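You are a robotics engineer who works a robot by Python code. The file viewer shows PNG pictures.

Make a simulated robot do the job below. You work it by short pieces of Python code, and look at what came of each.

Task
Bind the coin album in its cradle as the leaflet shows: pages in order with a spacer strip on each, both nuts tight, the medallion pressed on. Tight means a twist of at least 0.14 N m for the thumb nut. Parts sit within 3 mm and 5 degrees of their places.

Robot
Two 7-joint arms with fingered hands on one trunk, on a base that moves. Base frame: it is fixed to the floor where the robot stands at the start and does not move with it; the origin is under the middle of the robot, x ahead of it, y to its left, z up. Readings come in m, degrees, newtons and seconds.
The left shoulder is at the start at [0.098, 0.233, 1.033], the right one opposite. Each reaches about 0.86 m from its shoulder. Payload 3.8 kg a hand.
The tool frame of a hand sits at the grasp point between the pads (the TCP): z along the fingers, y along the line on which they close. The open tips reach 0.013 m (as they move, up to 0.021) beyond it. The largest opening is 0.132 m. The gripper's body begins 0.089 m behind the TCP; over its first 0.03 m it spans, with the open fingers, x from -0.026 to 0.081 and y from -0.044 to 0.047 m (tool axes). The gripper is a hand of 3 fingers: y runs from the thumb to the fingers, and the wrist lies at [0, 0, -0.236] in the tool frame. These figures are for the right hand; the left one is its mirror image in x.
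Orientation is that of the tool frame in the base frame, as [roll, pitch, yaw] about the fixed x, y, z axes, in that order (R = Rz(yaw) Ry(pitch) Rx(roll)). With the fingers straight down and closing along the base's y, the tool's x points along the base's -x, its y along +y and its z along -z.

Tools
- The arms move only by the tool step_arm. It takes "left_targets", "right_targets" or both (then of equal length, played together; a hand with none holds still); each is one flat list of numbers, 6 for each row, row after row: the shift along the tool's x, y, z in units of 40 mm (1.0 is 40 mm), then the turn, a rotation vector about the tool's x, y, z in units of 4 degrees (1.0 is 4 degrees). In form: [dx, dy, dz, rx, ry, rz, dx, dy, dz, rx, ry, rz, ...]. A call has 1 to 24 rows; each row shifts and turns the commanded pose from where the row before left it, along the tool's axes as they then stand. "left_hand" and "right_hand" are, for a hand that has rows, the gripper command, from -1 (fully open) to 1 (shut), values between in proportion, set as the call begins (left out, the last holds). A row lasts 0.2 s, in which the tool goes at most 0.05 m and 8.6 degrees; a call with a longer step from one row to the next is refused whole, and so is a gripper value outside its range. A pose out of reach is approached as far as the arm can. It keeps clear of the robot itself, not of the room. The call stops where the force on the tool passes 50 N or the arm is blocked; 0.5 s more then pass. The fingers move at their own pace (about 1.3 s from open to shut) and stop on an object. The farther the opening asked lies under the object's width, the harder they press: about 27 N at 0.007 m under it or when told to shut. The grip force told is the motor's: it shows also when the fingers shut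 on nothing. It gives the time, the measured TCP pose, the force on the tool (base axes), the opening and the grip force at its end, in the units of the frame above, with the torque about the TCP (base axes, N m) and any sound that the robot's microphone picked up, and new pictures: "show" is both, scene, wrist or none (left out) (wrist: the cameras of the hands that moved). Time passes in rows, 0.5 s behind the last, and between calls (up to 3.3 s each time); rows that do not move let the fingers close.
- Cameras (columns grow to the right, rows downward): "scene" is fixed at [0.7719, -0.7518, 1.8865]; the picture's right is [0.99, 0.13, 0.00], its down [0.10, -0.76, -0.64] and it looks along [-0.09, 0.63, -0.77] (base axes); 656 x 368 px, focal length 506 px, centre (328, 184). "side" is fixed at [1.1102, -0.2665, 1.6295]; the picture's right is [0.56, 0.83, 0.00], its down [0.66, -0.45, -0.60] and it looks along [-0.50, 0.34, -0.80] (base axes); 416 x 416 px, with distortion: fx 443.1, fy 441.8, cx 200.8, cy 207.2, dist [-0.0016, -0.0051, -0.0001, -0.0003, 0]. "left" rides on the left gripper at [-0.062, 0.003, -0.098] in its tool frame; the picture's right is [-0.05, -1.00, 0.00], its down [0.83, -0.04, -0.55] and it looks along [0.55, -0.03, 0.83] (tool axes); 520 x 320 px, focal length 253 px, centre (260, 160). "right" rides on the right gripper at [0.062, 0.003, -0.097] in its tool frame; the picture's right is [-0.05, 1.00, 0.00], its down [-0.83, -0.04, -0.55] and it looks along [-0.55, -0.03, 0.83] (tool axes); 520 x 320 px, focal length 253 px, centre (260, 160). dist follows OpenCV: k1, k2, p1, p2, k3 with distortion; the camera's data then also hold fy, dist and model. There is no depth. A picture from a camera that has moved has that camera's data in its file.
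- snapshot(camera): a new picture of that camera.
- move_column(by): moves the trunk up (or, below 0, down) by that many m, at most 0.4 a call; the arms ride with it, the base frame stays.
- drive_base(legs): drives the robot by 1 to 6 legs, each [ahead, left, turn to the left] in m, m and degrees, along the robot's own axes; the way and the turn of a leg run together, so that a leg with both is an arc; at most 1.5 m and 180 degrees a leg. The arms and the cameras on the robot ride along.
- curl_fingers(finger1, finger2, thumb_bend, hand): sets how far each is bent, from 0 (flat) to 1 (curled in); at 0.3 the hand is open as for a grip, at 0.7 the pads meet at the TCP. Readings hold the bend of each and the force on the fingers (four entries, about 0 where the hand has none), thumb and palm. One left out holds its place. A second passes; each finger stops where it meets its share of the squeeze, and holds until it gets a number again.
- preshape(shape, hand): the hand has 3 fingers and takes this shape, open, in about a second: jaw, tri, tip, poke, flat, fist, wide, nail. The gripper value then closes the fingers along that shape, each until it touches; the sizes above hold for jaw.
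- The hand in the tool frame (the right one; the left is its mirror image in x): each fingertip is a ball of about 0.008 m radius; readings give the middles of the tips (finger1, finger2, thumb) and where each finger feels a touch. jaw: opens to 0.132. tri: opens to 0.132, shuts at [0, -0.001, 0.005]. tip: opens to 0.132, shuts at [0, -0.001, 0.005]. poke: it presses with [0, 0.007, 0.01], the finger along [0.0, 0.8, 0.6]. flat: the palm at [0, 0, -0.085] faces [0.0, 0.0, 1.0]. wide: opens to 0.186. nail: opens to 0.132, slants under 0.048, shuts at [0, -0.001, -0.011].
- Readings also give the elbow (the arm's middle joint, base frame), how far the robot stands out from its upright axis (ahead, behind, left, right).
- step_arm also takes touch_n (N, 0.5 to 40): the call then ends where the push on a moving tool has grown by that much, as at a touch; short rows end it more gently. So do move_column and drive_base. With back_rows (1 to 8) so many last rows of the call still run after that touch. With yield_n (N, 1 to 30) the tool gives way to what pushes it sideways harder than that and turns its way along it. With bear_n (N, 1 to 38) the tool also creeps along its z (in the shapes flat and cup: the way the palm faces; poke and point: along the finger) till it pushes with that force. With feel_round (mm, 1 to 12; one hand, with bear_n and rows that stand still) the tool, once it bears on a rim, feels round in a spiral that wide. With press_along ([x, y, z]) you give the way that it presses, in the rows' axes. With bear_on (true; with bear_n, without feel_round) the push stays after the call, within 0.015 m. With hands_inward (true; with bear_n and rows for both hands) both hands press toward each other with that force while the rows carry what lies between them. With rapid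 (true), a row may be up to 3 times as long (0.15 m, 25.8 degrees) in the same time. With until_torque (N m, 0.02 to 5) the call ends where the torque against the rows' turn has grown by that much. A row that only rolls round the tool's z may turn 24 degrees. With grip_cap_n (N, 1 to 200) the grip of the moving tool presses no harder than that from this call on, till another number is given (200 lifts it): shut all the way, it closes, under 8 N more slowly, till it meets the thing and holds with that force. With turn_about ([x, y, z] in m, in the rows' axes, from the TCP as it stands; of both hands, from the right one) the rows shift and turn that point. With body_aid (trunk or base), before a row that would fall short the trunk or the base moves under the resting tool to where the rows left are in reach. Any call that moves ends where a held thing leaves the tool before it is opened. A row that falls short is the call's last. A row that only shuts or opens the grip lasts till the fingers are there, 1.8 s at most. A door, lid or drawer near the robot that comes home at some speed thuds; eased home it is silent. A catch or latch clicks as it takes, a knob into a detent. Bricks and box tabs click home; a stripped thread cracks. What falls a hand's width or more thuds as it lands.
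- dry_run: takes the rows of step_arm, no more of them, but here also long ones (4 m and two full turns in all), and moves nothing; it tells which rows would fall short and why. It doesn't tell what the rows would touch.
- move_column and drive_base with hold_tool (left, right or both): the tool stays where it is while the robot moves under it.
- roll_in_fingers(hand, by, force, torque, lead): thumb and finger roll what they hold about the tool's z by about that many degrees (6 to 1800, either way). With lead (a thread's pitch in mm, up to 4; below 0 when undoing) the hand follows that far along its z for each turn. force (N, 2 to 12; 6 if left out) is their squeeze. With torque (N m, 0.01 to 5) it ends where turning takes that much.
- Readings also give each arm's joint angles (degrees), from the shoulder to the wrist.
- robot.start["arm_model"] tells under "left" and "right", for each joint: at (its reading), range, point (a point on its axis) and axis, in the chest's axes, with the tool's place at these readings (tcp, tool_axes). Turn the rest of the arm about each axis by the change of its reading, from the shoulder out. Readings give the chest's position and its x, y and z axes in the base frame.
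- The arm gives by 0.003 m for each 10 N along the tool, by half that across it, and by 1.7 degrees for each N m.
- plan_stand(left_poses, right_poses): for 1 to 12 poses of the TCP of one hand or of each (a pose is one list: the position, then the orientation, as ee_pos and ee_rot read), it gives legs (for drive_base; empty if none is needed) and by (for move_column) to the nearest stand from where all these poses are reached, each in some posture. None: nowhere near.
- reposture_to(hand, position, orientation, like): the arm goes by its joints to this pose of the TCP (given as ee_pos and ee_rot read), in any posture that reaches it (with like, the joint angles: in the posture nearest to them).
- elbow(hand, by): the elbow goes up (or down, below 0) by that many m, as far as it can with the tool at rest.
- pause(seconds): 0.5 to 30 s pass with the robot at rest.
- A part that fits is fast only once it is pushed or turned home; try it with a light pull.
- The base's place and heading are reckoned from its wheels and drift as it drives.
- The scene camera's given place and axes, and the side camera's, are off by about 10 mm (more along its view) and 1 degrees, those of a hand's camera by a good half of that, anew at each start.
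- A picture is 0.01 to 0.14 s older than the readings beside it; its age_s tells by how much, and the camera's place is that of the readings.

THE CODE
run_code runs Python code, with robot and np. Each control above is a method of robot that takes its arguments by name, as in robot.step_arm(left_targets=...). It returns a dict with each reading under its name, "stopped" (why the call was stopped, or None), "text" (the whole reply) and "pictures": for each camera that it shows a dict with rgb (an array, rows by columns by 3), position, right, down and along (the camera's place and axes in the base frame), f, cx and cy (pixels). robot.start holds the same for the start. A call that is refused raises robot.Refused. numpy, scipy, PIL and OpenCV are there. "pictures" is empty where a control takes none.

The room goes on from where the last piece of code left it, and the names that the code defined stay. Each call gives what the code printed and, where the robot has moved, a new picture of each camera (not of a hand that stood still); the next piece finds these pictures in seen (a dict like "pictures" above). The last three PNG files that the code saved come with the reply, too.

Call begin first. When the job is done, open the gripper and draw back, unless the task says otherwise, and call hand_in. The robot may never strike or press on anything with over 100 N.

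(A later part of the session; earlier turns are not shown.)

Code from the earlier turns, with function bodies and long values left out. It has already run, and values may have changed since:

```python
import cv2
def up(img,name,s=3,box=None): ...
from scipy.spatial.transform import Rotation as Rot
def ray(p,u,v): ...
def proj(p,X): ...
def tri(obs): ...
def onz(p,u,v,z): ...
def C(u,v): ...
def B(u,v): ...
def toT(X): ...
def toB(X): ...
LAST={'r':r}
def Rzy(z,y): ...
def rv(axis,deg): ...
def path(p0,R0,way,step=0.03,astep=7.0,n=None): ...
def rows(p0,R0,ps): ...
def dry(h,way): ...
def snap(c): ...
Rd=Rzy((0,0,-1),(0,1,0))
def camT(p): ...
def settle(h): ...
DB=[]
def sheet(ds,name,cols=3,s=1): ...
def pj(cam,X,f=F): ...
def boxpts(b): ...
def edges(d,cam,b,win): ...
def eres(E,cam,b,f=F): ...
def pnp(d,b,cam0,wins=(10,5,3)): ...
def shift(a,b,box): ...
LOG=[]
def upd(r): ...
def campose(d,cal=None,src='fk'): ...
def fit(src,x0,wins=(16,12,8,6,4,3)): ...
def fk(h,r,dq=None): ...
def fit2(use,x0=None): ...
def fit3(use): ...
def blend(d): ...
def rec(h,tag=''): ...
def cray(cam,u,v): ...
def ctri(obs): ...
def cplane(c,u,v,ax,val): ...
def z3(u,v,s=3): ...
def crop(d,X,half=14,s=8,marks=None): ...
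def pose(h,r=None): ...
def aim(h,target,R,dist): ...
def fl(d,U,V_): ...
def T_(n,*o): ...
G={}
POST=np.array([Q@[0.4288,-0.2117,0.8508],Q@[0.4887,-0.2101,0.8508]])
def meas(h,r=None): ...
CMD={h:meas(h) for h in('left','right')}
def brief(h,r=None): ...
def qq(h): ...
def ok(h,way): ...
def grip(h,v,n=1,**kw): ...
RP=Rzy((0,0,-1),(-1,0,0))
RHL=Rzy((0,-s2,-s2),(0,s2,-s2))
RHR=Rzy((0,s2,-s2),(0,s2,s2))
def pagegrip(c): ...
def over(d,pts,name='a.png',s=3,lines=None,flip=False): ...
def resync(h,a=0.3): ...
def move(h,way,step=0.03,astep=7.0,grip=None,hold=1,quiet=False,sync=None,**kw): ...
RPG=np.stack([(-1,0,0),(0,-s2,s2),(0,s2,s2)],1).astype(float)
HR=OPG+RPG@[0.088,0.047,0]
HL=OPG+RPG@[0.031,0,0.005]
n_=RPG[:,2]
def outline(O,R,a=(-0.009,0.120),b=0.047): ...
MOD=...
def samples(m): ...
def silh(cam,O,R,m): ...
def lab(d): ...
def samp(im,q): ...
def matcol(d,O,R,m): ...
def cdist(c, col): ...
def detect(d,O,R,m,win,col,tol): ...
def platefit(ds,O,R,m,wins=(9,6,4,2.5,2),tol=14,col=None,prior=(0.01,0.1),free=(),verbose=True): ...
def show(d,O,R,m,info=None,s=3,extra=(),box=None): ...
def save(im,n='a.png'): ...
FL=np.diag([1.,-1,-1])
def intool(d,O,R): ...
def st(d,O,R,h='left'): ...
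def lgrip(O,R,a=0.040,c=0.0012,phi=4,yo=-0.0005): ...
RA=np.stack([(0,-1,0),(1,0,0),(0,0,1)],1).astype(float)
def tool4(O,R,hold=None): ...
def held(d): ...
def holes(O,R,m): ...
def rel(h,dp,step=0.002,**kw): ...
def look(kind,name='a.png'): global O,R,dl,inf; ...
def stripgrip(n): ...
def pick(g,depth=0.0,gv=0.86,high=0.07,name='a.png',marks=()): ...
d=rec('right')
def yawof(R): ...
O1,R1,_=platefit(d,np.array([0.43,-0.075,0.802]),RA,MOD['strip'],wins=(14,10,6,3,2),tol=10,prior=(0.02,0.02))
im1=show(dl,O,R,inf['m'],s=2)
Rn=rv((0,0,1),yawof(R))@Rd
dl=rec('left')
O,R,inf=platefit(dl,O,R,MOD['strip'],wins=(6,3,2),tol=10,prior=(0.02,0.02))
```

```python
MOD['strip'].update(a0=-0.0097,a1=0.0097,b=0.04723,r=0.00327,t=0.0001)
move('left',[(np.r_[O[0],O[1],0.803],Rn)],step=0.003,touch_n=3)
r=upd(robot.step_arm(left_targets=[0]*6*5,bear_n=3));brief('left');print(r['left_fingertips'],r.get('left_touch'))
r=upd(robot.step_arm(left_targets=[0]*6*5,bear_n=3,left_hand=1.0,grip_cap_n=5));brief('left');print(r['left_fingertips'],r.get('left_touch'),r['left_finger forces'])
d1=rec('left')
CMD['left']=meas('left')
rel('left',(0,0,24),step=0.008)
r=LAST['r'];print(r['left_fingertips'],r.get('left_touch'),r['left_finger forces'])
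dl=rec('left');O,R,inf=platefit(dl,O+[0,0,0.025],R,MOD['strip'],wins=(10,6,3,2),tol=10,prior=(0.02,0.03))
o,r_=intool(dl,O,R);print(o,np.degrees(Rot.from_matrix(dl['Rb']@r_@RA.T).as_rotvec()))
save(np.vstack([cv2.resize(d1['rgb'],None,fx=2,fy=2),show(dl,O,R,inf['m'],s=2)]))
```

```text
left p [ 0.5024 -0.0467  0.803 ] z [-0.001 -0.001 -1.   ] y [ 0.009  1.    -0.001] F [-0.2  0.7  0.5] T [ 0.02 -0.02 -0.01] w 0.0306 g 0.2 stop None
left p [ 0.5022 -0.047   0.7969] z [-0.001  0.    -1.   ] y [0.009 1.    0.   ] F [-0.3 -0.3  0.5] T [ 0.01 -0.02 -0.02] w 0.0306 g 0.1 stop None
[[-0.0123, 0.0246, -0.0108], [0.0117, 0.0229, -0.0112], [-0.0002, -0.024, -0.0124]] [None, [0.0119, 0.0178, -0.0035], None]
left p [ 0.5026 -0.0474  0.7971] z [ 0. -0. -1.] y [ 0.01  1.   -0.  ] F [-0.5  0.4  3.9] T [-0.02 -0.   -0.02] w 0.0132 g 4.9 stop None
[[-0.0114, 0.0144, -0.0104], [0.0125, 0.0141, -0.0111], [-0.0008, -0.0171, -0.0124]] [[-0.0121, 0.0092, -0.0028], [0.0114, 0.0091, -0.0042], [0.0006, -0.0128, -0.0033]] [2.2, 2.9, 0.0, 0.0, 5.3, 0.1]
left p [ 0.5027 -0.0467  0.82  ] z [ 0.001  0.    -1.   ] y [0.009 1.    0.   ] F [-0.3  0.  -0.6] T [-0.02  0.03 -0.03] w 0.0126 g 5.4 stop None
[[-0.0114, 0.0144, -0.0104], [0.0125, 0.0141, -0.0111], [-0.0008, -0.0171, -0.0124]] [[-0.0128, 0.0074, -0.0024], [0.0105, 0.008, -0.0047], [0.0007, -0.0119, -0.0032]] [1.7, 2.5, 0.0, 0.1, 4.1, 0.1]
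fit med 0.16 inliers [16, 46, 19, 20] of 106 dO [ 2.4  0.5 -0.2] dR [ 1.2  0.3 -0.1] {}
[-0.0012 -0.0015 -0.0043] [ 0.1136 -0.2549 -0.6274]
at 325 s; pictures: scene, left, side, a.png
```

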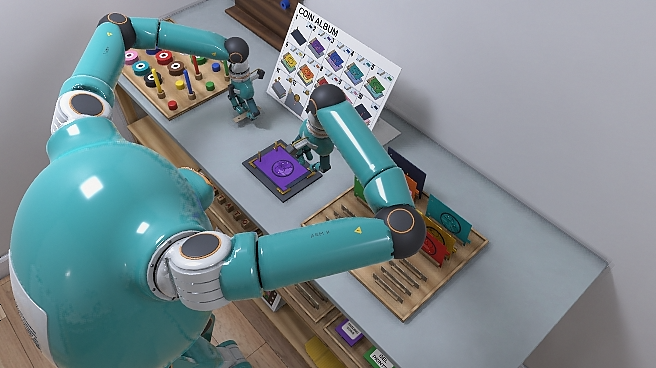

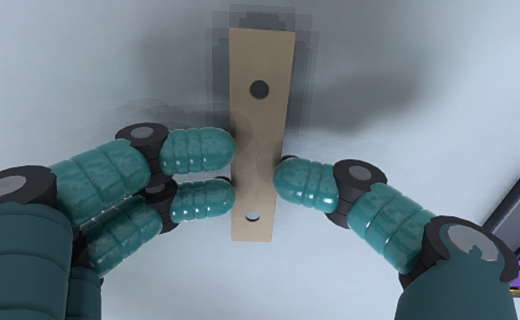

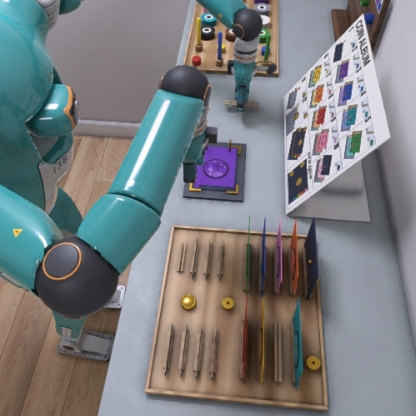

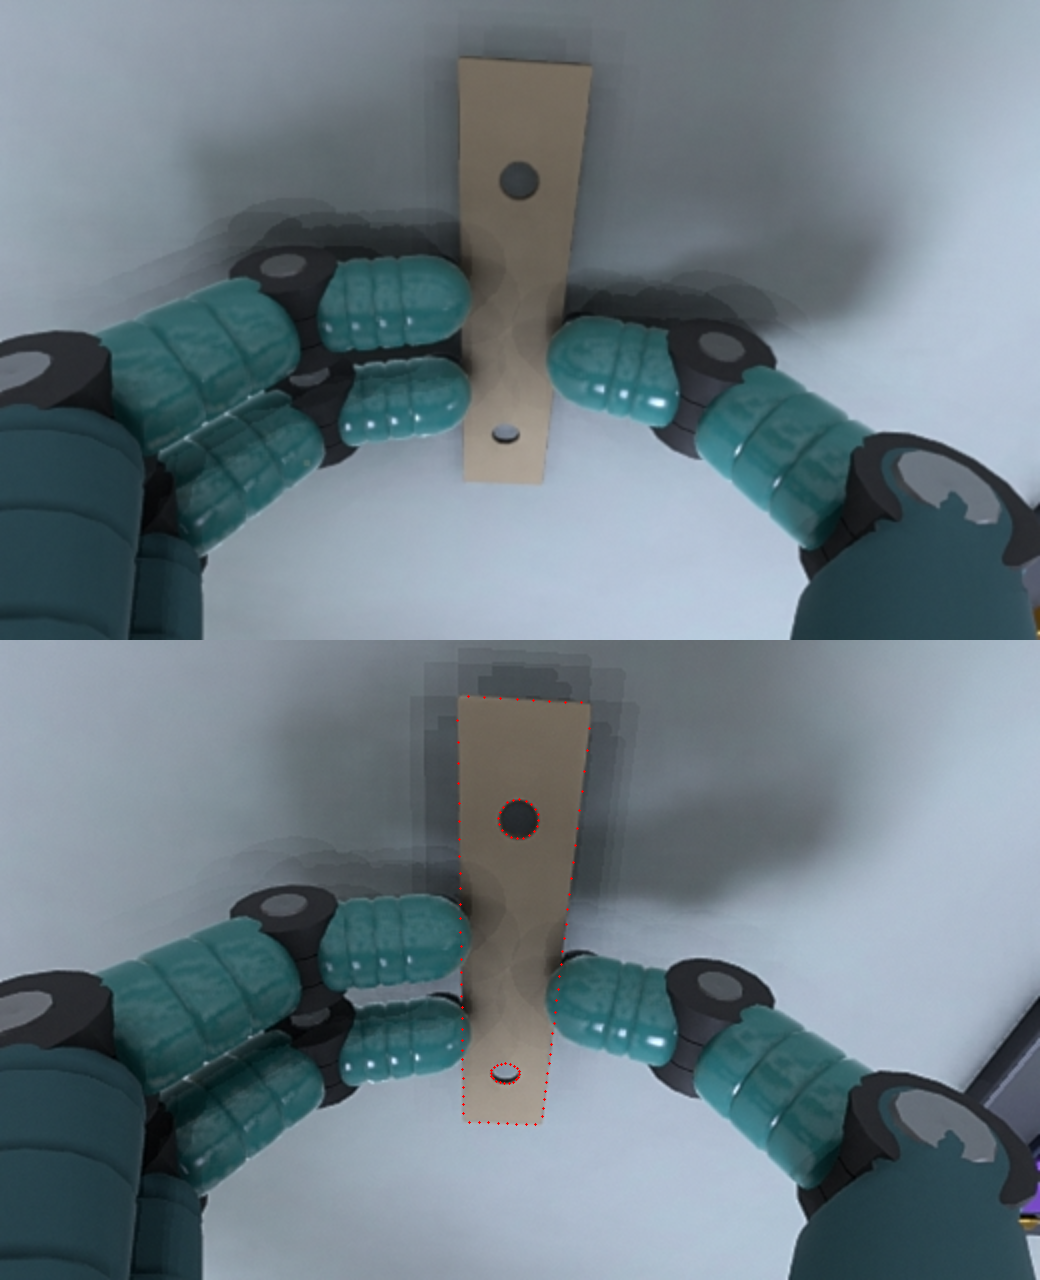

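```python
POST[:,1]-=0.0005;OA=POST.mean(0);POST[:,0]=OA[0]+np.array([-1,1])*0.02965
HOLD=intool(dl,O,R)
def st(d,O,R,h='left'):
    o,r_=intool(d,O,R);r=d['r']
    print('in tool',(o*1000).round(1),'rot vs hold',np.degrees(Rot.from_matrix(r_@HOLD[1].T).as_rotvec()).round(1),'w',r[h+'_width'],'ff',r[h+'_finger forces'])
def look(kind,name='a.png'):
    global dl,O,R,inf
    dl=rec('left');O,R,inf=platefit(dl,*held(dl),MOD[kind],verbose=False,wins=(6,4,2.5,2),tol=10 if kind=='strip' else 14,prior=(0.01,0.02 if kind=='strip' else 0.1));st(dl,O,R);print('  n',inf['n'],round(inf['med'],2),'part-posts mm',((O-OA)*1000).round(1),'rot',np.degrees(Rot.from_matrix(R@RA.T).as_rotvec()).round(1))
    H=holes(O,R,MOD[kind]);ims=[crop(dl,H[i],20,8,[H[i],POST[i]]) for i in(0,1)]
    if name:sheet(ims,name,2)
    return ims
Pc,Rc=CMD['left']
move('left',[(np.r_[Pc[:2],0.885],Rc),tool4(OA+[0,0,0.035],RA),tool4(OA+[0,0,0.012],RA)],step=0.015,quiet=True)
move('left',[tool4(OA+[0,0,0.004],RA)],step=0.004)
ims=look('strip')
```

```text
left p [ 0.4515 -0.222   0.8507] z [-0.006 -0.007 -1.   ] y [ 0.     1.    -0.007] F [ 0.5 -0.3 -0.5] T [-0.03 -0.01 -0.01] w 0.0125 g 4.9 stop None
in tool [-1.4 -1.7 -4.5] rot vs hold [-0.3 -0.6  0.1] w 0.0125 ff [2.3, 2.2, 0.0, 0.0, 4.6, 0.0]
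  n [16, 44, 16, 9] 0.14 part-posts mm [0.  0.2 4.4] rot [ 0.  -0.6 -0.2]
at 330 s; pictures: scene, left, side, a.png
```

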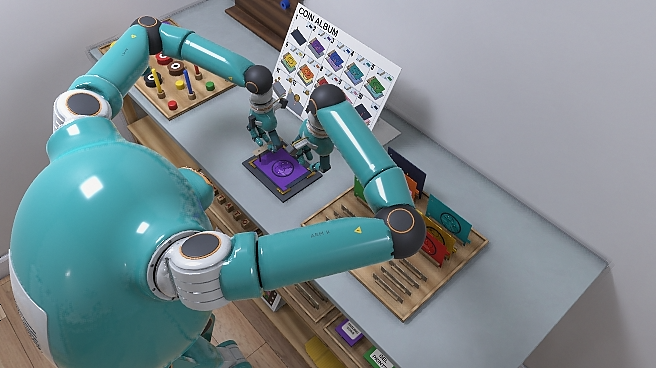

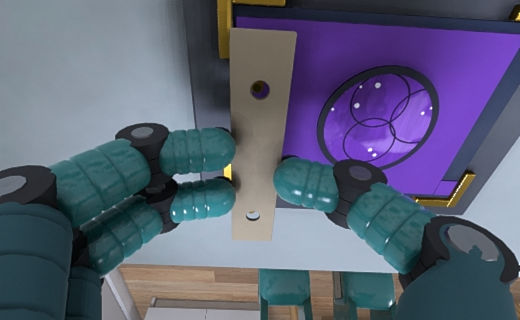

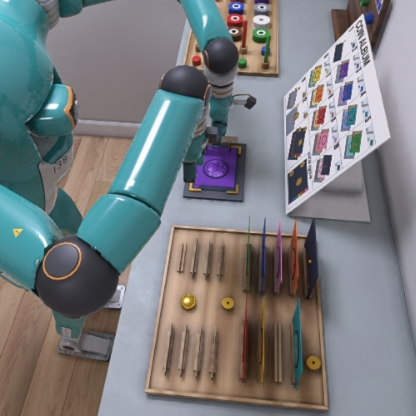

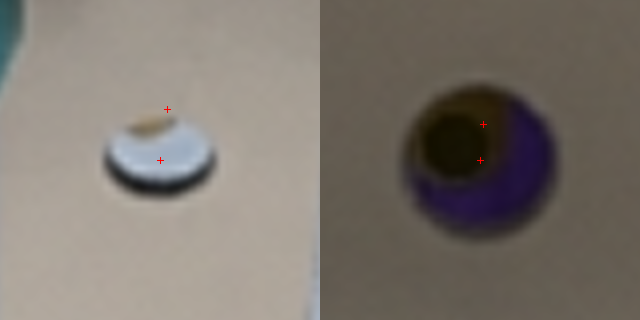

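```python
CMD['left']=tool4(OA+[0,0,0.004],RA)
rel('left',(-1.0,1.0,-1.5),quiet=True)
ims=look('strip',None)
rel('left',(0,0,-6),step=0.0015,touch_n=2.5)
ims+=look('strip',None);sheet(ims,'a.png',4)
```

```text
in tool [-1.4 -1.7 -4.4] rot vs hold [-0.2 -0.6  0.1] w 0.0125 ff [2.3, 2.2, 0.0, 0.1, 4.6, 0.0]
  n [16, 44, 17, 11] 0.13 part-posts mm [-0.4  0.8  2.7] rot [-0.1 -0.5 -0.2]
left p [ 0.4496 -0.2211  0.8435] z [-0.006 -0.007 -1.   ] y [ 0.     1.    -0.007] F [0.6 0.2 0.5] T [ 0.01 -0.01  0.  ] w 0.0125 g 5.1 stop None
in tool [-1.4 -1.7 -4.9] rot vs hold [-0.2 -1.2  0.1] w 0.0125 ff [2.4, 2.2, 0.1, 0.1, 4.5, 0.0]
  n [16, 44, 13, 14] 0.17 part-posts mm [-1.4  1.3 -2.6] rot [-0.1 -1.1 -0.2]
at 332 s; pictures: scene, left, side, a.png
```

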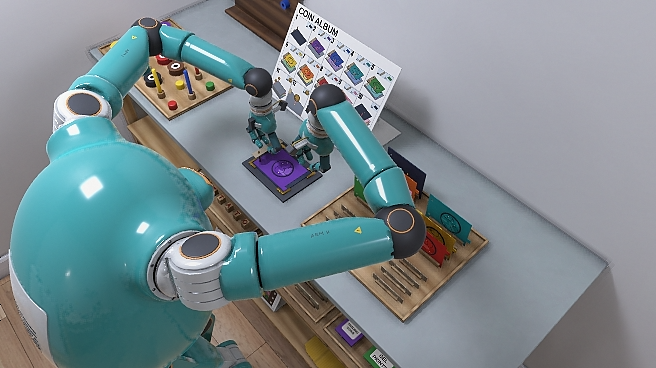

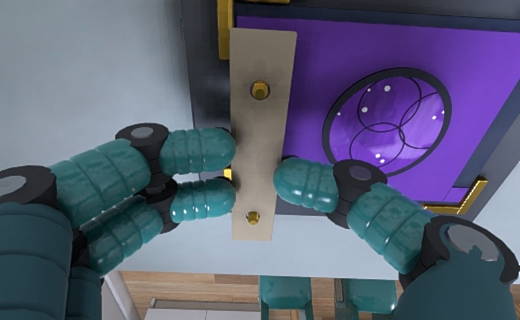

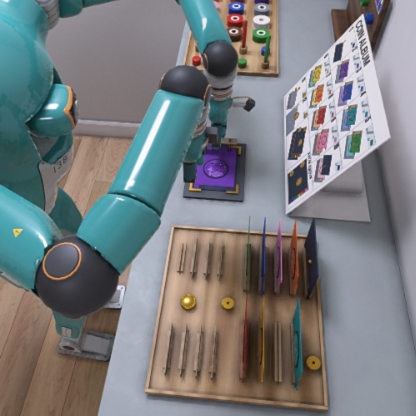

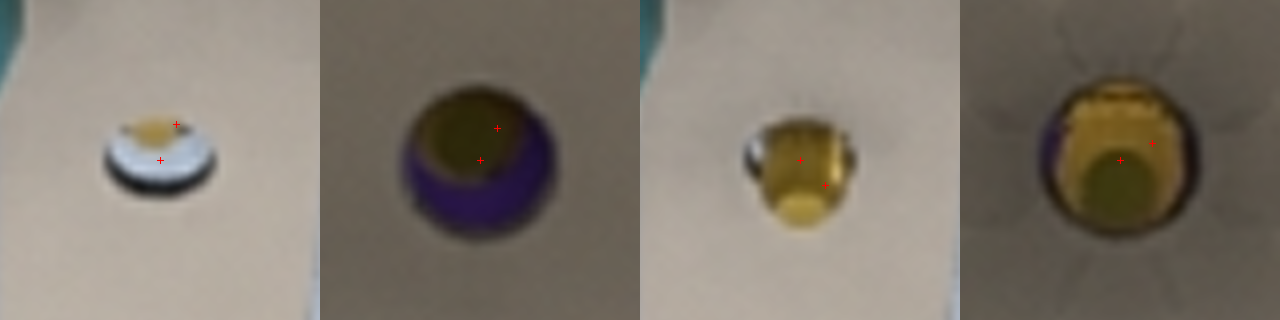

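```python
rel('left',(0,0,-28),step=0.004,touch_n=2.5)
ims=look('strip',None)
r=grip('left',0.54,3);brief('left')
rel('left',(0,0,50),step=0.008,quiet=True)
dl=rec('left');O,R,inf=platefit(dl,np.r_[OA[:2],0.815],RA,MOD['strip'],wins=(8,5,3,2),tol=10,prior=(0.02,0.02));print(O,np.degrees(Rot.from_matrix(R@RA.T).as_rotvec()))
```

```text
left p [ 0.4506 -0.2202  0.8147] z [-0.006 -0.007 -1.   ] y [-0.001  1.    -0.007] F [ 0.2 -0.6 -0.6] T [-0.01  0.   -0.05] w 0.0125 g 5.1 stop None
in tool [-1.4 -1.7 -4.8] rot vs hold [-0.4 -1.   0. ] w 0.0125 ff [2.3, 2.3, 0.0, 0.0, 4.6, 0.0]
  n [14, 43, 16, 14] 0.12 part-posts mm [ -0.7   1.9 -31.1] rot [ 0.1 -0.8 -0.1]
left p [ 0.4506 -0.2203  0.8147] z [-0.006 -0.007 -1.   ] y [-0.001  1.    -0.007] F [ 0.5 -0.3  0.5] T [0.01 0.02 0.03] w 0.0287 g 0.1 stop None
fit med 0.11 inliers [14, 60, 16, 15] of 107 dO [-1.5 -0.5  1.5] dR [ 1.8  0.  -0.2] {}
[ 0.4524 -0.2223  0.8165] [ 0.0248 -1.8177 -0.1882]
at 338 s; pictures: scene, left, side
```

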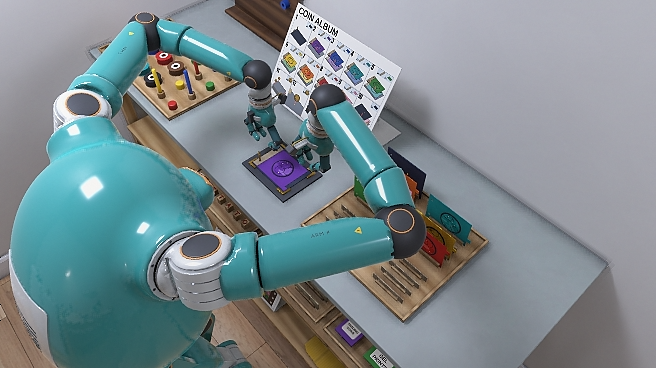

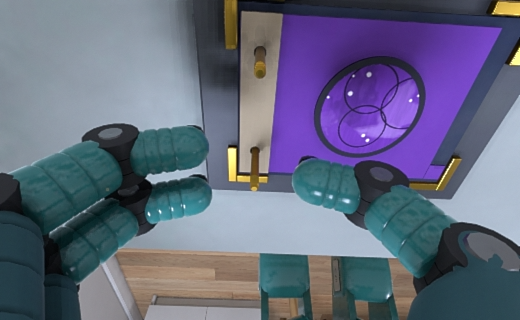

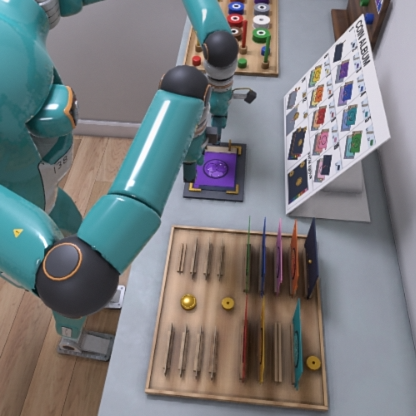

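```python
def left_wait():
    P,Rt=CMD['left']
    move('left',[(np.r_[P[:2],max(P[2],0.93)],Rt),((0.45,-0.20,1.06),RHL)],quiet=True)
    if LAST['r']['left_shape']!='jaw':upd(robot.preshape(shape='jaw',hand='left'))
    grip('left',-0.68,1)
def page_down(c):
    g=pagegrip(c)+[0.0004,0,0]
    move('right',[((0.46,(g[1]-0.5)/2,1.03),RP)],quiet=True)
    return pick(g,marks=[G[c+'L'],G[c+'R']]),g
left_wait()
d,g=page_down('blue')
```

```text
right p [ 0.5717 -0.585   0.9006] z [ 0.003  0.001 -1.   ] y [-1.     0.001 -0.003] F [ 0.6 -0.   1.2] T [-0.02  0.02 -0.01] w 0.0095 g 0.1 stop None
[[0.0119, 0.0135, 0.0049], [-0.0126, 0.0135, 0.0048], [0.0002, -0.0142, 0.0036]] [0.5, 0.0, 0.0, 0.1, 0.1, 0.1]
at 350 s; pictures: scene, right, left, side, a.png
```

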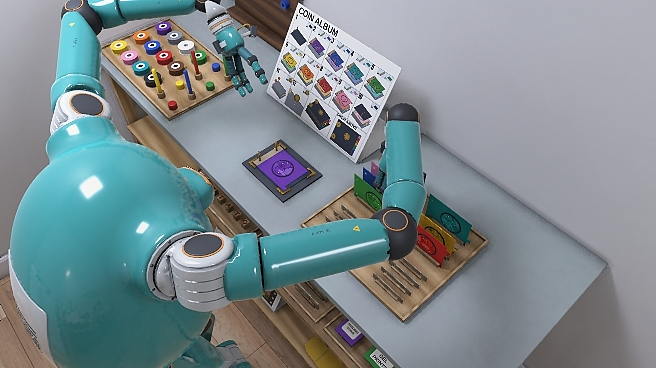

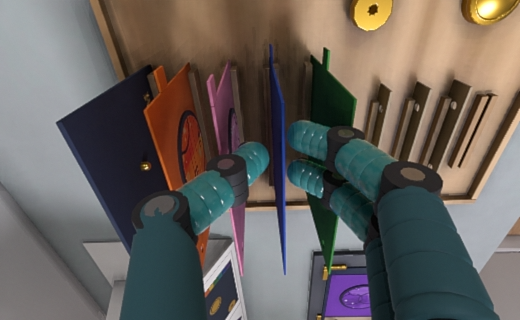

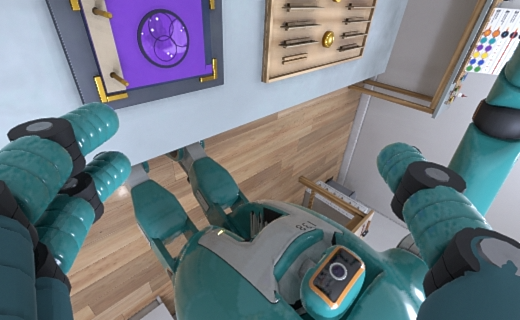

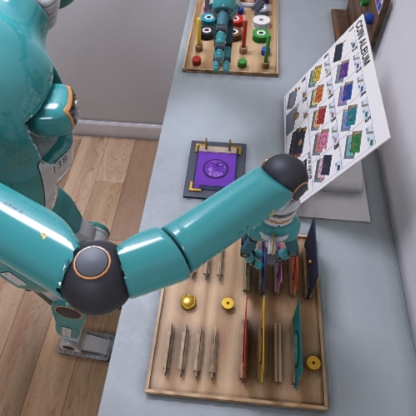

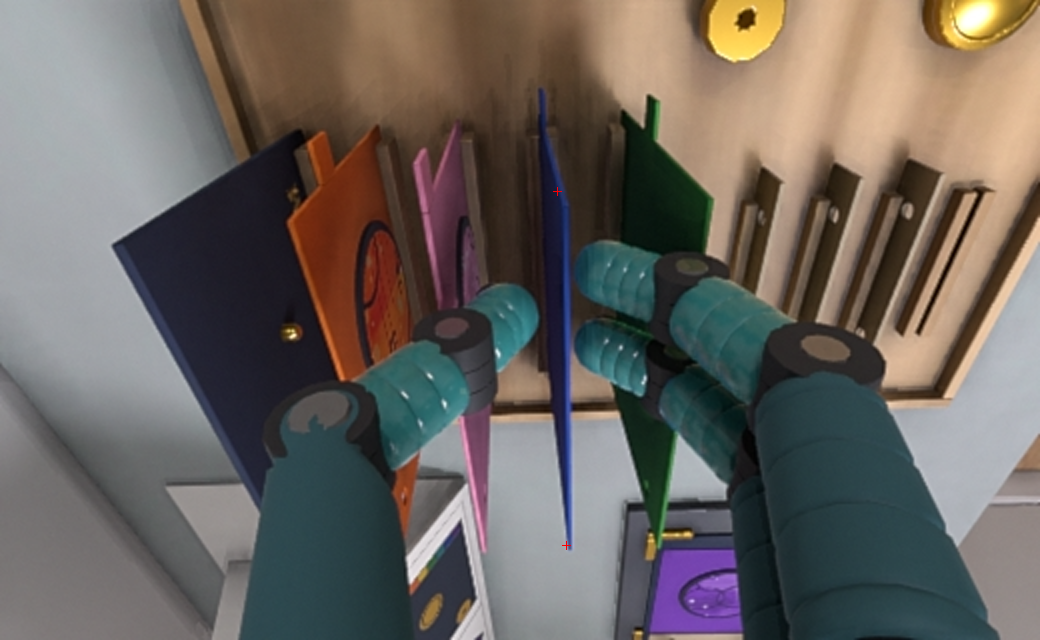

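```python
def page_up(g,kind='page',dx=0):
    global dl,O,R,inf
    if dx:rel('right',(dx,0,0),quiet=True)
    r=grip('right',1.0,3,grip_cap_n=20);brief('right');print(r['right_fingertips'],r['right_finger forces'])
    if r['right_fingertips'][0][1]-r['right_fingertips'][2][1]<0.009:print('EMPTY');return False
    r=rel('right',(0,0,20),step=0.005,touch_n=8,quiet=True)
    if r['stopped']:return False
    P=CMD['right'][0]
    move('right',[((P[0],P[1],1.04),RP)],step=0.015,quiet=True,hold=0)
    move('right',[((0.48,(P[1]-0.45)/2,1.06),rv((0,0,1),60)@Rd),((0.43,-0.47,1.05),rv((1,0,0),20)@Rd),(HR,RHR)],step=0.02,astep=5,quiet=True)
    move('left',[(HL+0.055*n_,RHL)],quiet=True)
    Pr,Rr=meas('right');R0=Rr@RHR.T@RPG@rv((1,0,0),3);O0=Pr-R0@[0.088,MOD[kind]['b'],0]
    dl=rec('left');O,R,inf=platefit(dl,O0,R0,MOD[kind],wins=(12,9,6,4,2.5,2))
    print('in right tool',Rr.T@(O+R@[0.088,MOD[kind]['b'],0]-Pr))
    return True
if page_up(g,dx=-0.8):save(show(dl,O,R,inf['m'],s=2))
```

```text
right p [ 0.5706 -0.5851  0.901 ] z [ 0.002 -0.001 -1.   ] y [-1.     0.002 -0.002] F [-0.5  0.1  0.6] T [ 0.    0.03 -0.02] w 0.0 g 20.1 stop None
[[0.0118, 0.005, 0.0047], [-0.0117, 0.0055, 0.0052], [0.0003, -0.0073, 0.0031]] [8.4, 8.7, 0.0, 0.1, 17.0, 0.1]
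fit med 0.1 inliers [48, 56, 20, 20] of 144 dO [ 1.3  2.  -1.8] dR [ 2.6  0.3 -0.1] {}
in right tool [ 0.0014 -0.     -0.0018]
at 363 s; pictures: scene, right, left, side, a.png
```

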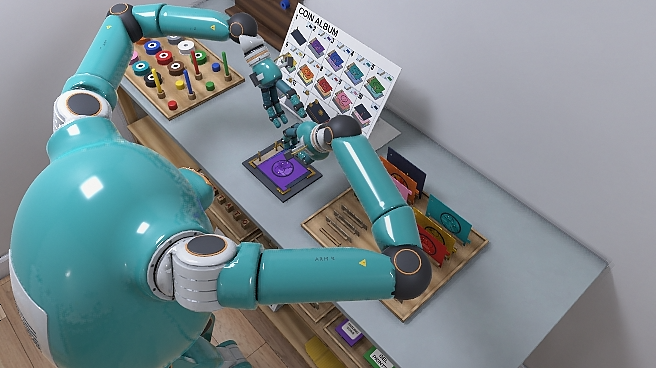

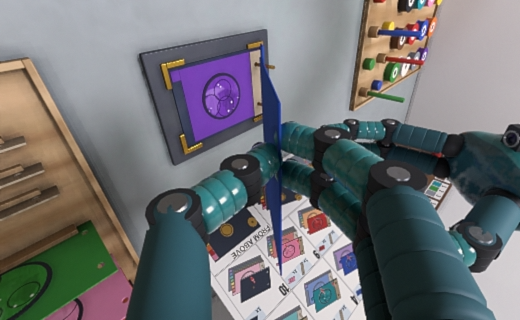

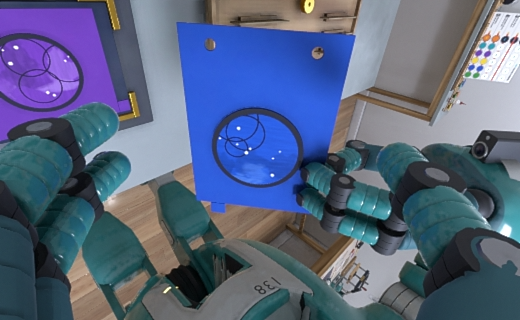

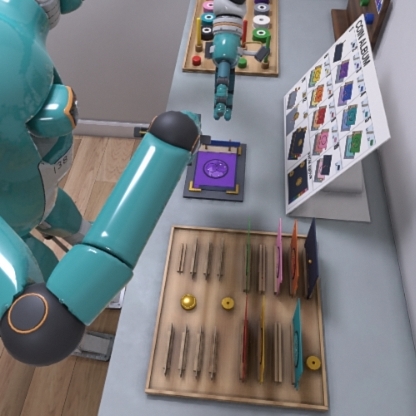

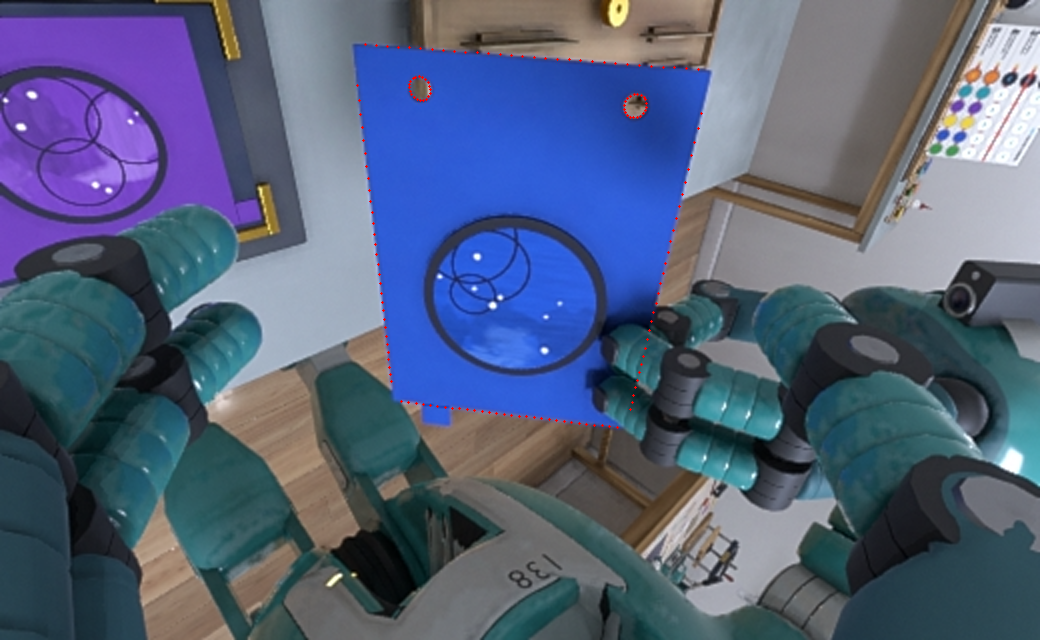

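```python
def stp(d,O,R,h='left'):
    o,r_=intool(d,O,R);r=d['r']
    print('t',r['clock'],'in tool',(o*1000).round(1),np.degrees(Rot.from_matrix(r_@FL).as_rotvec()).round(1),'w',r[h+'_width'],'ff',r[h+'_finger forces'],'touch',r.get(h+'_touch'))
def refit(kind,wins=(8,5,3,2)):
    global dl,O,R,inf
    dl=rec('left');O,R,inf=platefit(dl,O,R,MOD[kind],wins=wins,verbose=False);stp(dl,O,R)
    if min(inf['n'][:2])<25 or inf['med']>0.3:print('POOR FIT',inf['n'],inf['med'])
def approach(kind,**kw):
    P,Rt=lgrip(O,R,**kw);move('left',[(P+0.02*R[:,2],Rt)],quiet=True,step=0.015,astep=4,sync=0.8);refit(kind)
    P,Rt=lgrip(O,R,**kw);move('left',[(P,Rt)],step=0.005,quiet=True,touch_n=3);refit(kind)
    for i in range(2):
        P,Rt=lgrip(O,R,**kw);dp=P-dl['Pb']
        if abs(dp@R[:,2])<0.0007 and np.linalg.norm(dp)<0.0015:break
        rel('left',dp*1000,quiet=True);refit(kind)
approach('page',a=0.040,c=0.0052,phi=7,yo=0.003)
r=grip('left',-0.17,5,grip_cap_n=5)
for i in range(3):
    refit('page');upd(robot.pause(seconds=0.8))
brief('left');brief('right');print(LAST['r']['left_fingertips'])
```

```text
t 363.6 in tool [-39.8   1.1  26.9] [6.9 0.4 0.3] w 0.1098 ff [0.0, 0.0, 0.0, 0.0, 0.0, 0.0] touch None
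t 365.0 in tool [-38.7   3.4   5.8] [6.8 0.1 0. ] w 0.1098 ff [0.0, 0.0, 0.0, 0.0, 0.1, 0.1] touch None
t 366.6 in tool [-38.8   1.8   7.6] [8.5 0.5 0.4] w 0.0821 ff [0.7, 1.1, 0.0, 0.0, 0.6, 0.1] touch [[-0.0103, 0.0487, 0.0146], [0.0119, 0.0493, 0.0134], [0.0004, -0.0463, 0.0001]]
t 367.4 in tool [-38.8   1.8   7.6] [8.4 0.5 0.4] w 0.0821 ff [0.7, 1.2, 0.1, 0.0, 0.5, 0.0] touch [[-0.0109, 0.0484, 0.0142], [0.0123, 0.0486, 0.0143], [0.0004, -0.0457, 0.0001]]
t 368.2 in tool [-38.8   1.8   7.6] [8.4 0.5 0.4] w 0.0821 ff [0.7, 1.3, 0.0, 0.0, 0.6, 0.1] touch [[-0.0104, 0.0487, 0.0146], [0.0119, 0.0489, 0.0143], [0.0001, -0.0466, -0.0003]]
left p [ 0.4559 -0.3736  0.9943] z [-0.006 -0.69  -0.724] y [ 0.005  0.723 -0.69 ] F [-0.   0.4  0.5] T [-0.01 -0.05  0.03] w 0.0821 g 5.3 stop None
right p [ 0.4091 -0.4038  1.0241] z [-0.     0.706 -0.709] y [0.009 0.708 0.706] F [-1.4 -0.7  0.3] T [-0.04 -0.02 -0.02] w 0.0 g 20.2 stop None
[[-0.0117, 0.0487, 0.0051], [0.0123, 0.0481, 0.0048], [-0.0009, -0.0545, 0.0047]]
at 369 s; pictures: scene, left, side
```

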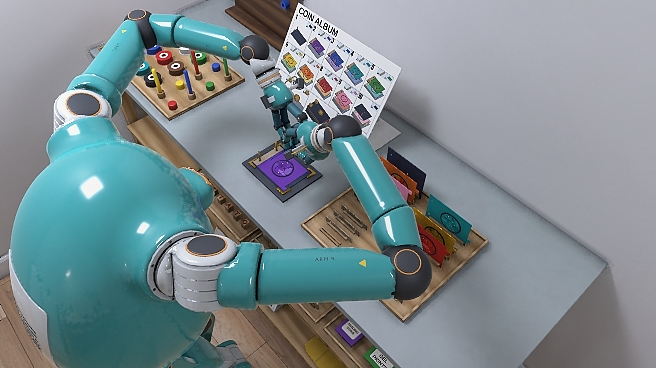

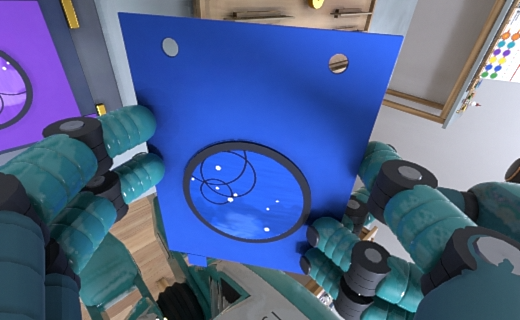

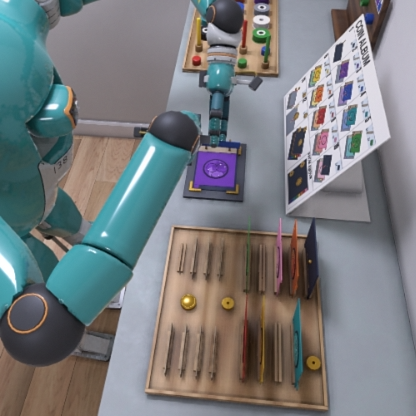

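```python
r=grip('left',-0.02,4,grip_cap_n=5)
for i in range(3):
    refit('page');upd(robot.pause(seconds=0.8))
brief('left');brief('right');print(LAST['r']['left_fingertips'])
```

```text
t 370.0 in tool [-38.8   1.8   7.6] [8.4 0.5 0.4] w 0.0821 ff [0.6, 1.2, 0.0, 0.0, 0.5, 0.1] touch [[-0.0107, 0.0487, 0.0142], [0.0116, 0.0494, 0.0145], [0.0001, -0.0453, 0.0007]]
t 370.8 in tool [-38.8   1.8   7.6] [8.4 0.5 0.4] w 0.0821 ff [0.8, 1.2, 0.0, 0.1, 0.6, 0.0] touch [[-0.0087, 0.0496, 0.0142], [0.0111, 0.0494, 0.0143], [0.0001, -0.0463, 0.0003]]
t 371.6 in tool [-38.8   1.8   7.6] [8.4 0.5 0.4] w 0.0821 ff [0.7, 1.1, 0.1, 0.1, 0.5, 0.0] touch [[-0.0105, 0.0491, 0.014], [0.0121, 0.0491, 0.0136], [-0.0001, -0.0459, 0.0002]]
left p [ 0.4559 -0.3736  0.9943] z [-0.006 -0.69  -0.724] y [ 0.005  0.723 -0.69 ] F [1.1 1.9 0.2] T [ 0.   -0.02 -0.03] w 0.0821 g 5.4 stop None
right p [ 0.4091 -0.4038  1.0241] z [-0.     0.706 -0.709] y [0.009 0.708 0.706] F [-0.9 -0.6  0.4] T [-0.02  0.02 -0.01] w 0.0 g 20.3 stop None
[[-0.0117, 0.0487, 0.0051], [0.0123, 0.0481, 0.0048], [-0.0009, -0.0545, 0.0047]]
at 372 s; pictures: scene, side
```

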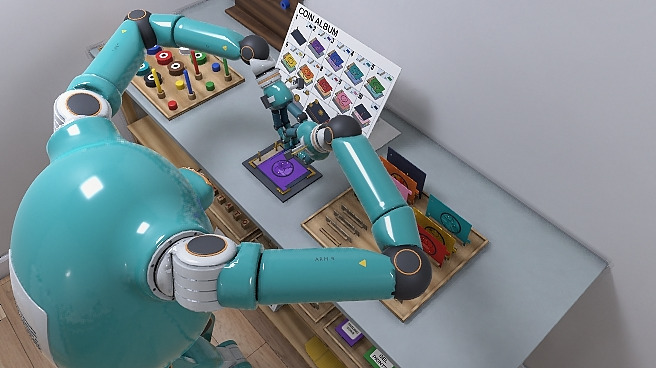

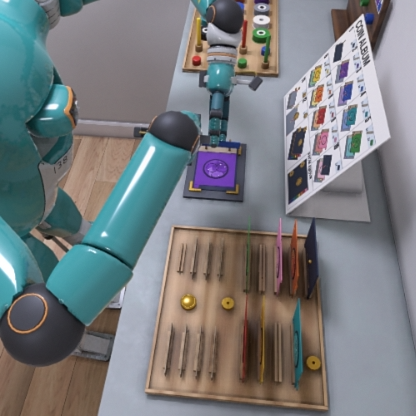

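```python
r=grip('left',-0.62,4);refit('page')
kw=dict(a=0.040,c=0.0072,phi=8.2,yo=0.003)
P,Rt=lgrip(O,R,**kw);move('left',[(P,Rt)],quiet=True);refit('page')
r=grip('left',1.0,5,grip_cap_n=5)
for i in range(3):
    refit('page');upd(robot.pause(seconds=0.8))
brief('left');brief('right');print(LAST['r']['left_fingertips'])
```

```text
t 374.2 in tool [-38.8   3.    7.1] [7.9 0.3 0.1] w 0.1037 ff [0.1, 0.0, 0.0, 0.0, 0.1, 0.1] touch None
t 374.7 in tool [-39.6   4.4   7.1] [ 7.8 -0.  -0.2] w 0.1037 ff [0.1, 0.0, 0.1, 0.0, 0.1, 0.0] touch None
t 377.1 in tool [-39.9   2.8   7. ] [ 9.  -0.3  0.4] w 0.0819 ff [2.3, 2.2, 0.0, 0.0, 3.4, 0.1] touch [[-0.0113, 0.0495, 0.0142], [0.0119, 0.0498, 0.0146], [-0.0001, -0.0441, 0.0]]
t 377.9 in tool [-40.    2.8   7. ] [ 9.  -0.3  0.4] w 0.0819 ff [2.5, 2.2, 0.1, 0.1, 3.3, 0.1] touch [[-0.0113, 0.0497, 0.0138], [0.0116, 0.0504, 0.0153], [-0.0002, -0.0438, -0.0002]]
t 378.7 in tool [-39.9   2.8   7. ] [ 9.  -0.4  0.4] w 0.0819 ff [2.4, 2.3, 0.1, 0.0, 3.2, 0.0] touch [[-0.0103, 0.05, 0.0138], [0.0113, 0.0505, 0.0138], [0.0004, -0.0442, -0.0001]]
left p [ 0.4558 -0.3744  0.9955] z [-0.013 -0.69  -0.724] y [ 0.011  0.724 -0.69 ] F [0.2 0.3 0.8] T [ 0.03 -0.05 -0.02] w 0.0819 g 5.0 stop None
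right p [ 0.4091 -0.4037  1.0241] z [-0.     0.706 -0.709] y [0.009 0.708 0.706] F [-0.1 -0.1  0.3] T [-0.01 -0.03 -0.02] w 0.0 g 20.0 stop None
[[-0.0117, 0.0478, 0.0048], [0.0119, 0.0492, 0.0052], [0.0, -0.0508, 0.0044]]
at 380 s; pictures: scene, side
```

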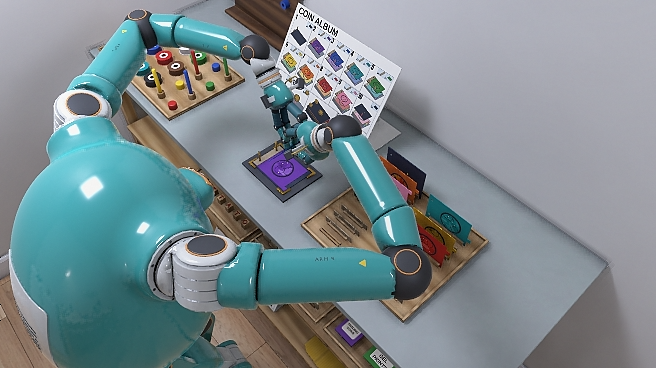

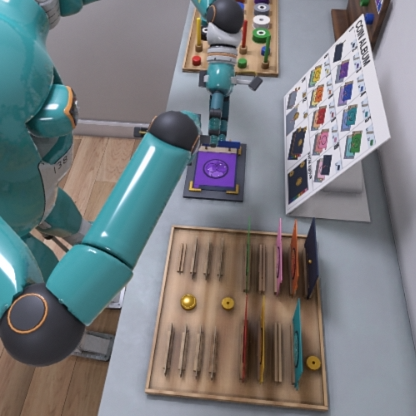

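```python
def tug(deg=-5,kind='page'):
    P,Rt=CMD['left'];piv=O+R@[0.04,MOD[kind]['b']-0.005,0];Qm=rv(R[:,0],deg)
    move('left',[(piv+Qm@(P-piv),Qm@Rt)],astep=1.5,quiet=True,sync=0);refit(kind,(12,8,5,3,2));brief('right')
tug()
r=grip('right',0.86,3)
for i in range(2):refit('page');upd(robot.pause(seconds=1))
r=grip('right',0.76,3)
for i in range(2):refit('page');upd(robot.pause(seconds=1))
print(LAST['r']['right_finger forces'])
```

```text
left p [ 0.4555 -0.3719  0.9982] z [-0.013 -0.622 -0.783] y [ 0.008  0.783 -0.622] F [-0.6 -1.3  1.3] T [-0.01 -0.01 -0.03] w 0.0648 g 5.2 stop stopped in row 5 (left hand): the held thing left the tool; the commanded pose is now the measured one
t 381.2 in tool [-35.7  13.2   9. ] [13.  -2.7 -5.4] w 0.0648 ff [0.0, 0.0, 0.0, 0.0, 2.3, 0.0] touch [None, None, [0.0005, -0.036, -0.0011]]
right p [ 0.4077 -0.4031  1.0228] z [-0.005  0.705 -0.709] y [0.008 0.709 0.705] F [ 0.5  1.8 -1.6] T [-0.02  0.07  0.09] w 0.0 g 19.6 stop stopped in row 5 (left hand): the held thing left the tool; the commanded pose is now the measured one
t 382.4 in tool [-44.3  15.2  16.3] [ 8.8  3.9 -9.3] w 0.0366 ff [0.0, 0.0, 0.0, 0.1, 0.0, 0.1] touch None
POOR FIT [6, 3, 0, 3] 0.1740039228304307
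t 383.8 in tool [-45.6  18.2  17.3] [  9.8   6.2 -14.8] w 0.0 ff [0.0, 0.1, 0.0, 0.0, 0.1, 0.0] touch None
POOR FIT [3, 4, 0, 2] 0.15323633902924552
t 385.7 in tool [-46.4  16.8  11.7] [ 10.6   3.7 -15.8] w 0.0 ff [0.0, 0.0, 0.0, 0.0, 0.1, 0.0] touch None
POOR FIT [2, 3, 0, 3] 0.15948290077568747
t 387.1 in tool [-47.5  17.4  13.1] [  9.4   5.4 -17.3] w 0.0 ff [0.1, 0.0, 0.1, 0.0, 0.0, 0.0] touch None
POOR FIT [3, 4, 0, 0] 0.03559172101571423
[0.1, 0.0, 0.0, 0.1, 0.0, 0.1]
at 388 s; pictures: scene, right, left, side
```

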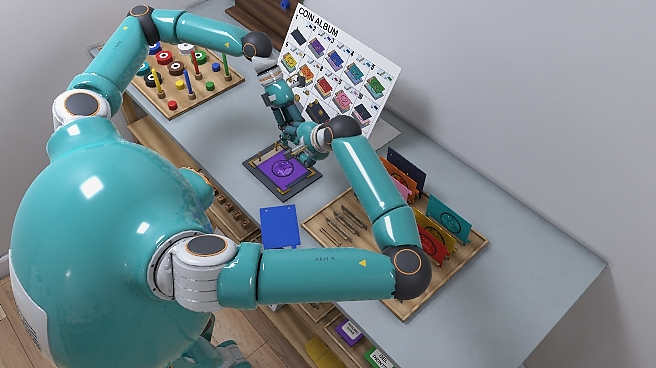

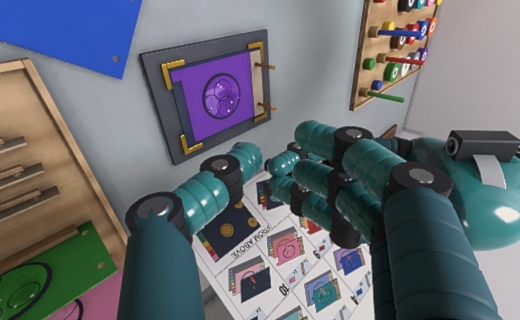

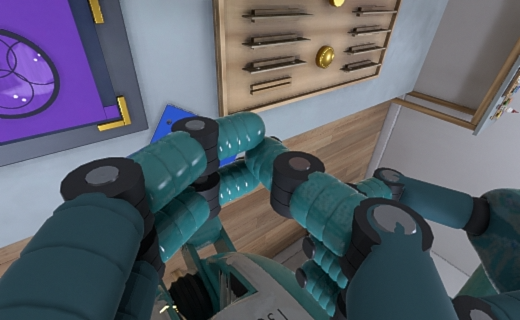

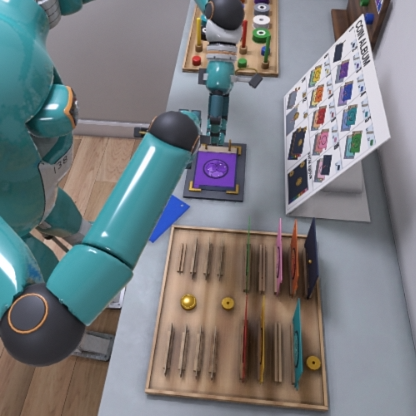

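```python
for x in LOG[-8:]:
    for l in x['text'].split('\n'):
        if any(w in l.lower() for w in('sound','thud','heard')):print(l)
CMD['left']=meas('left');CMD['right']=meas('right')
P,Rt=CMD['left']
move('left',[(P-0.06*Rt[:,2],Rt),((0.45,-0.16,1.07),RHL)],quiet=True,grip=-0.68)
Rv=rv((0,1,0),15)@Rd
print(ok('right',[((0.34,-0.43,0.95),Rv)]))
move('right',[((0.38,-0.45,1.02),Rv),((0.33,-0.43,0.93),Rv)],grip=-1,hold=2)
d=rec('right');over(d,[],'a.png',3);
```

```text
(True, 'every row is in reach')
right p [ 0.3283 -0.4311  0.9292] z [-0.257 -0.003 -0.966] y [ 0.003  1.    -0.004] F [ 0.4  0.2 -0.1] T [-0.01 -0.02 -0.01] w 0.1315 g 0.0 stop None
at 395 s; pictures: scene, right, left, side, a.png
```

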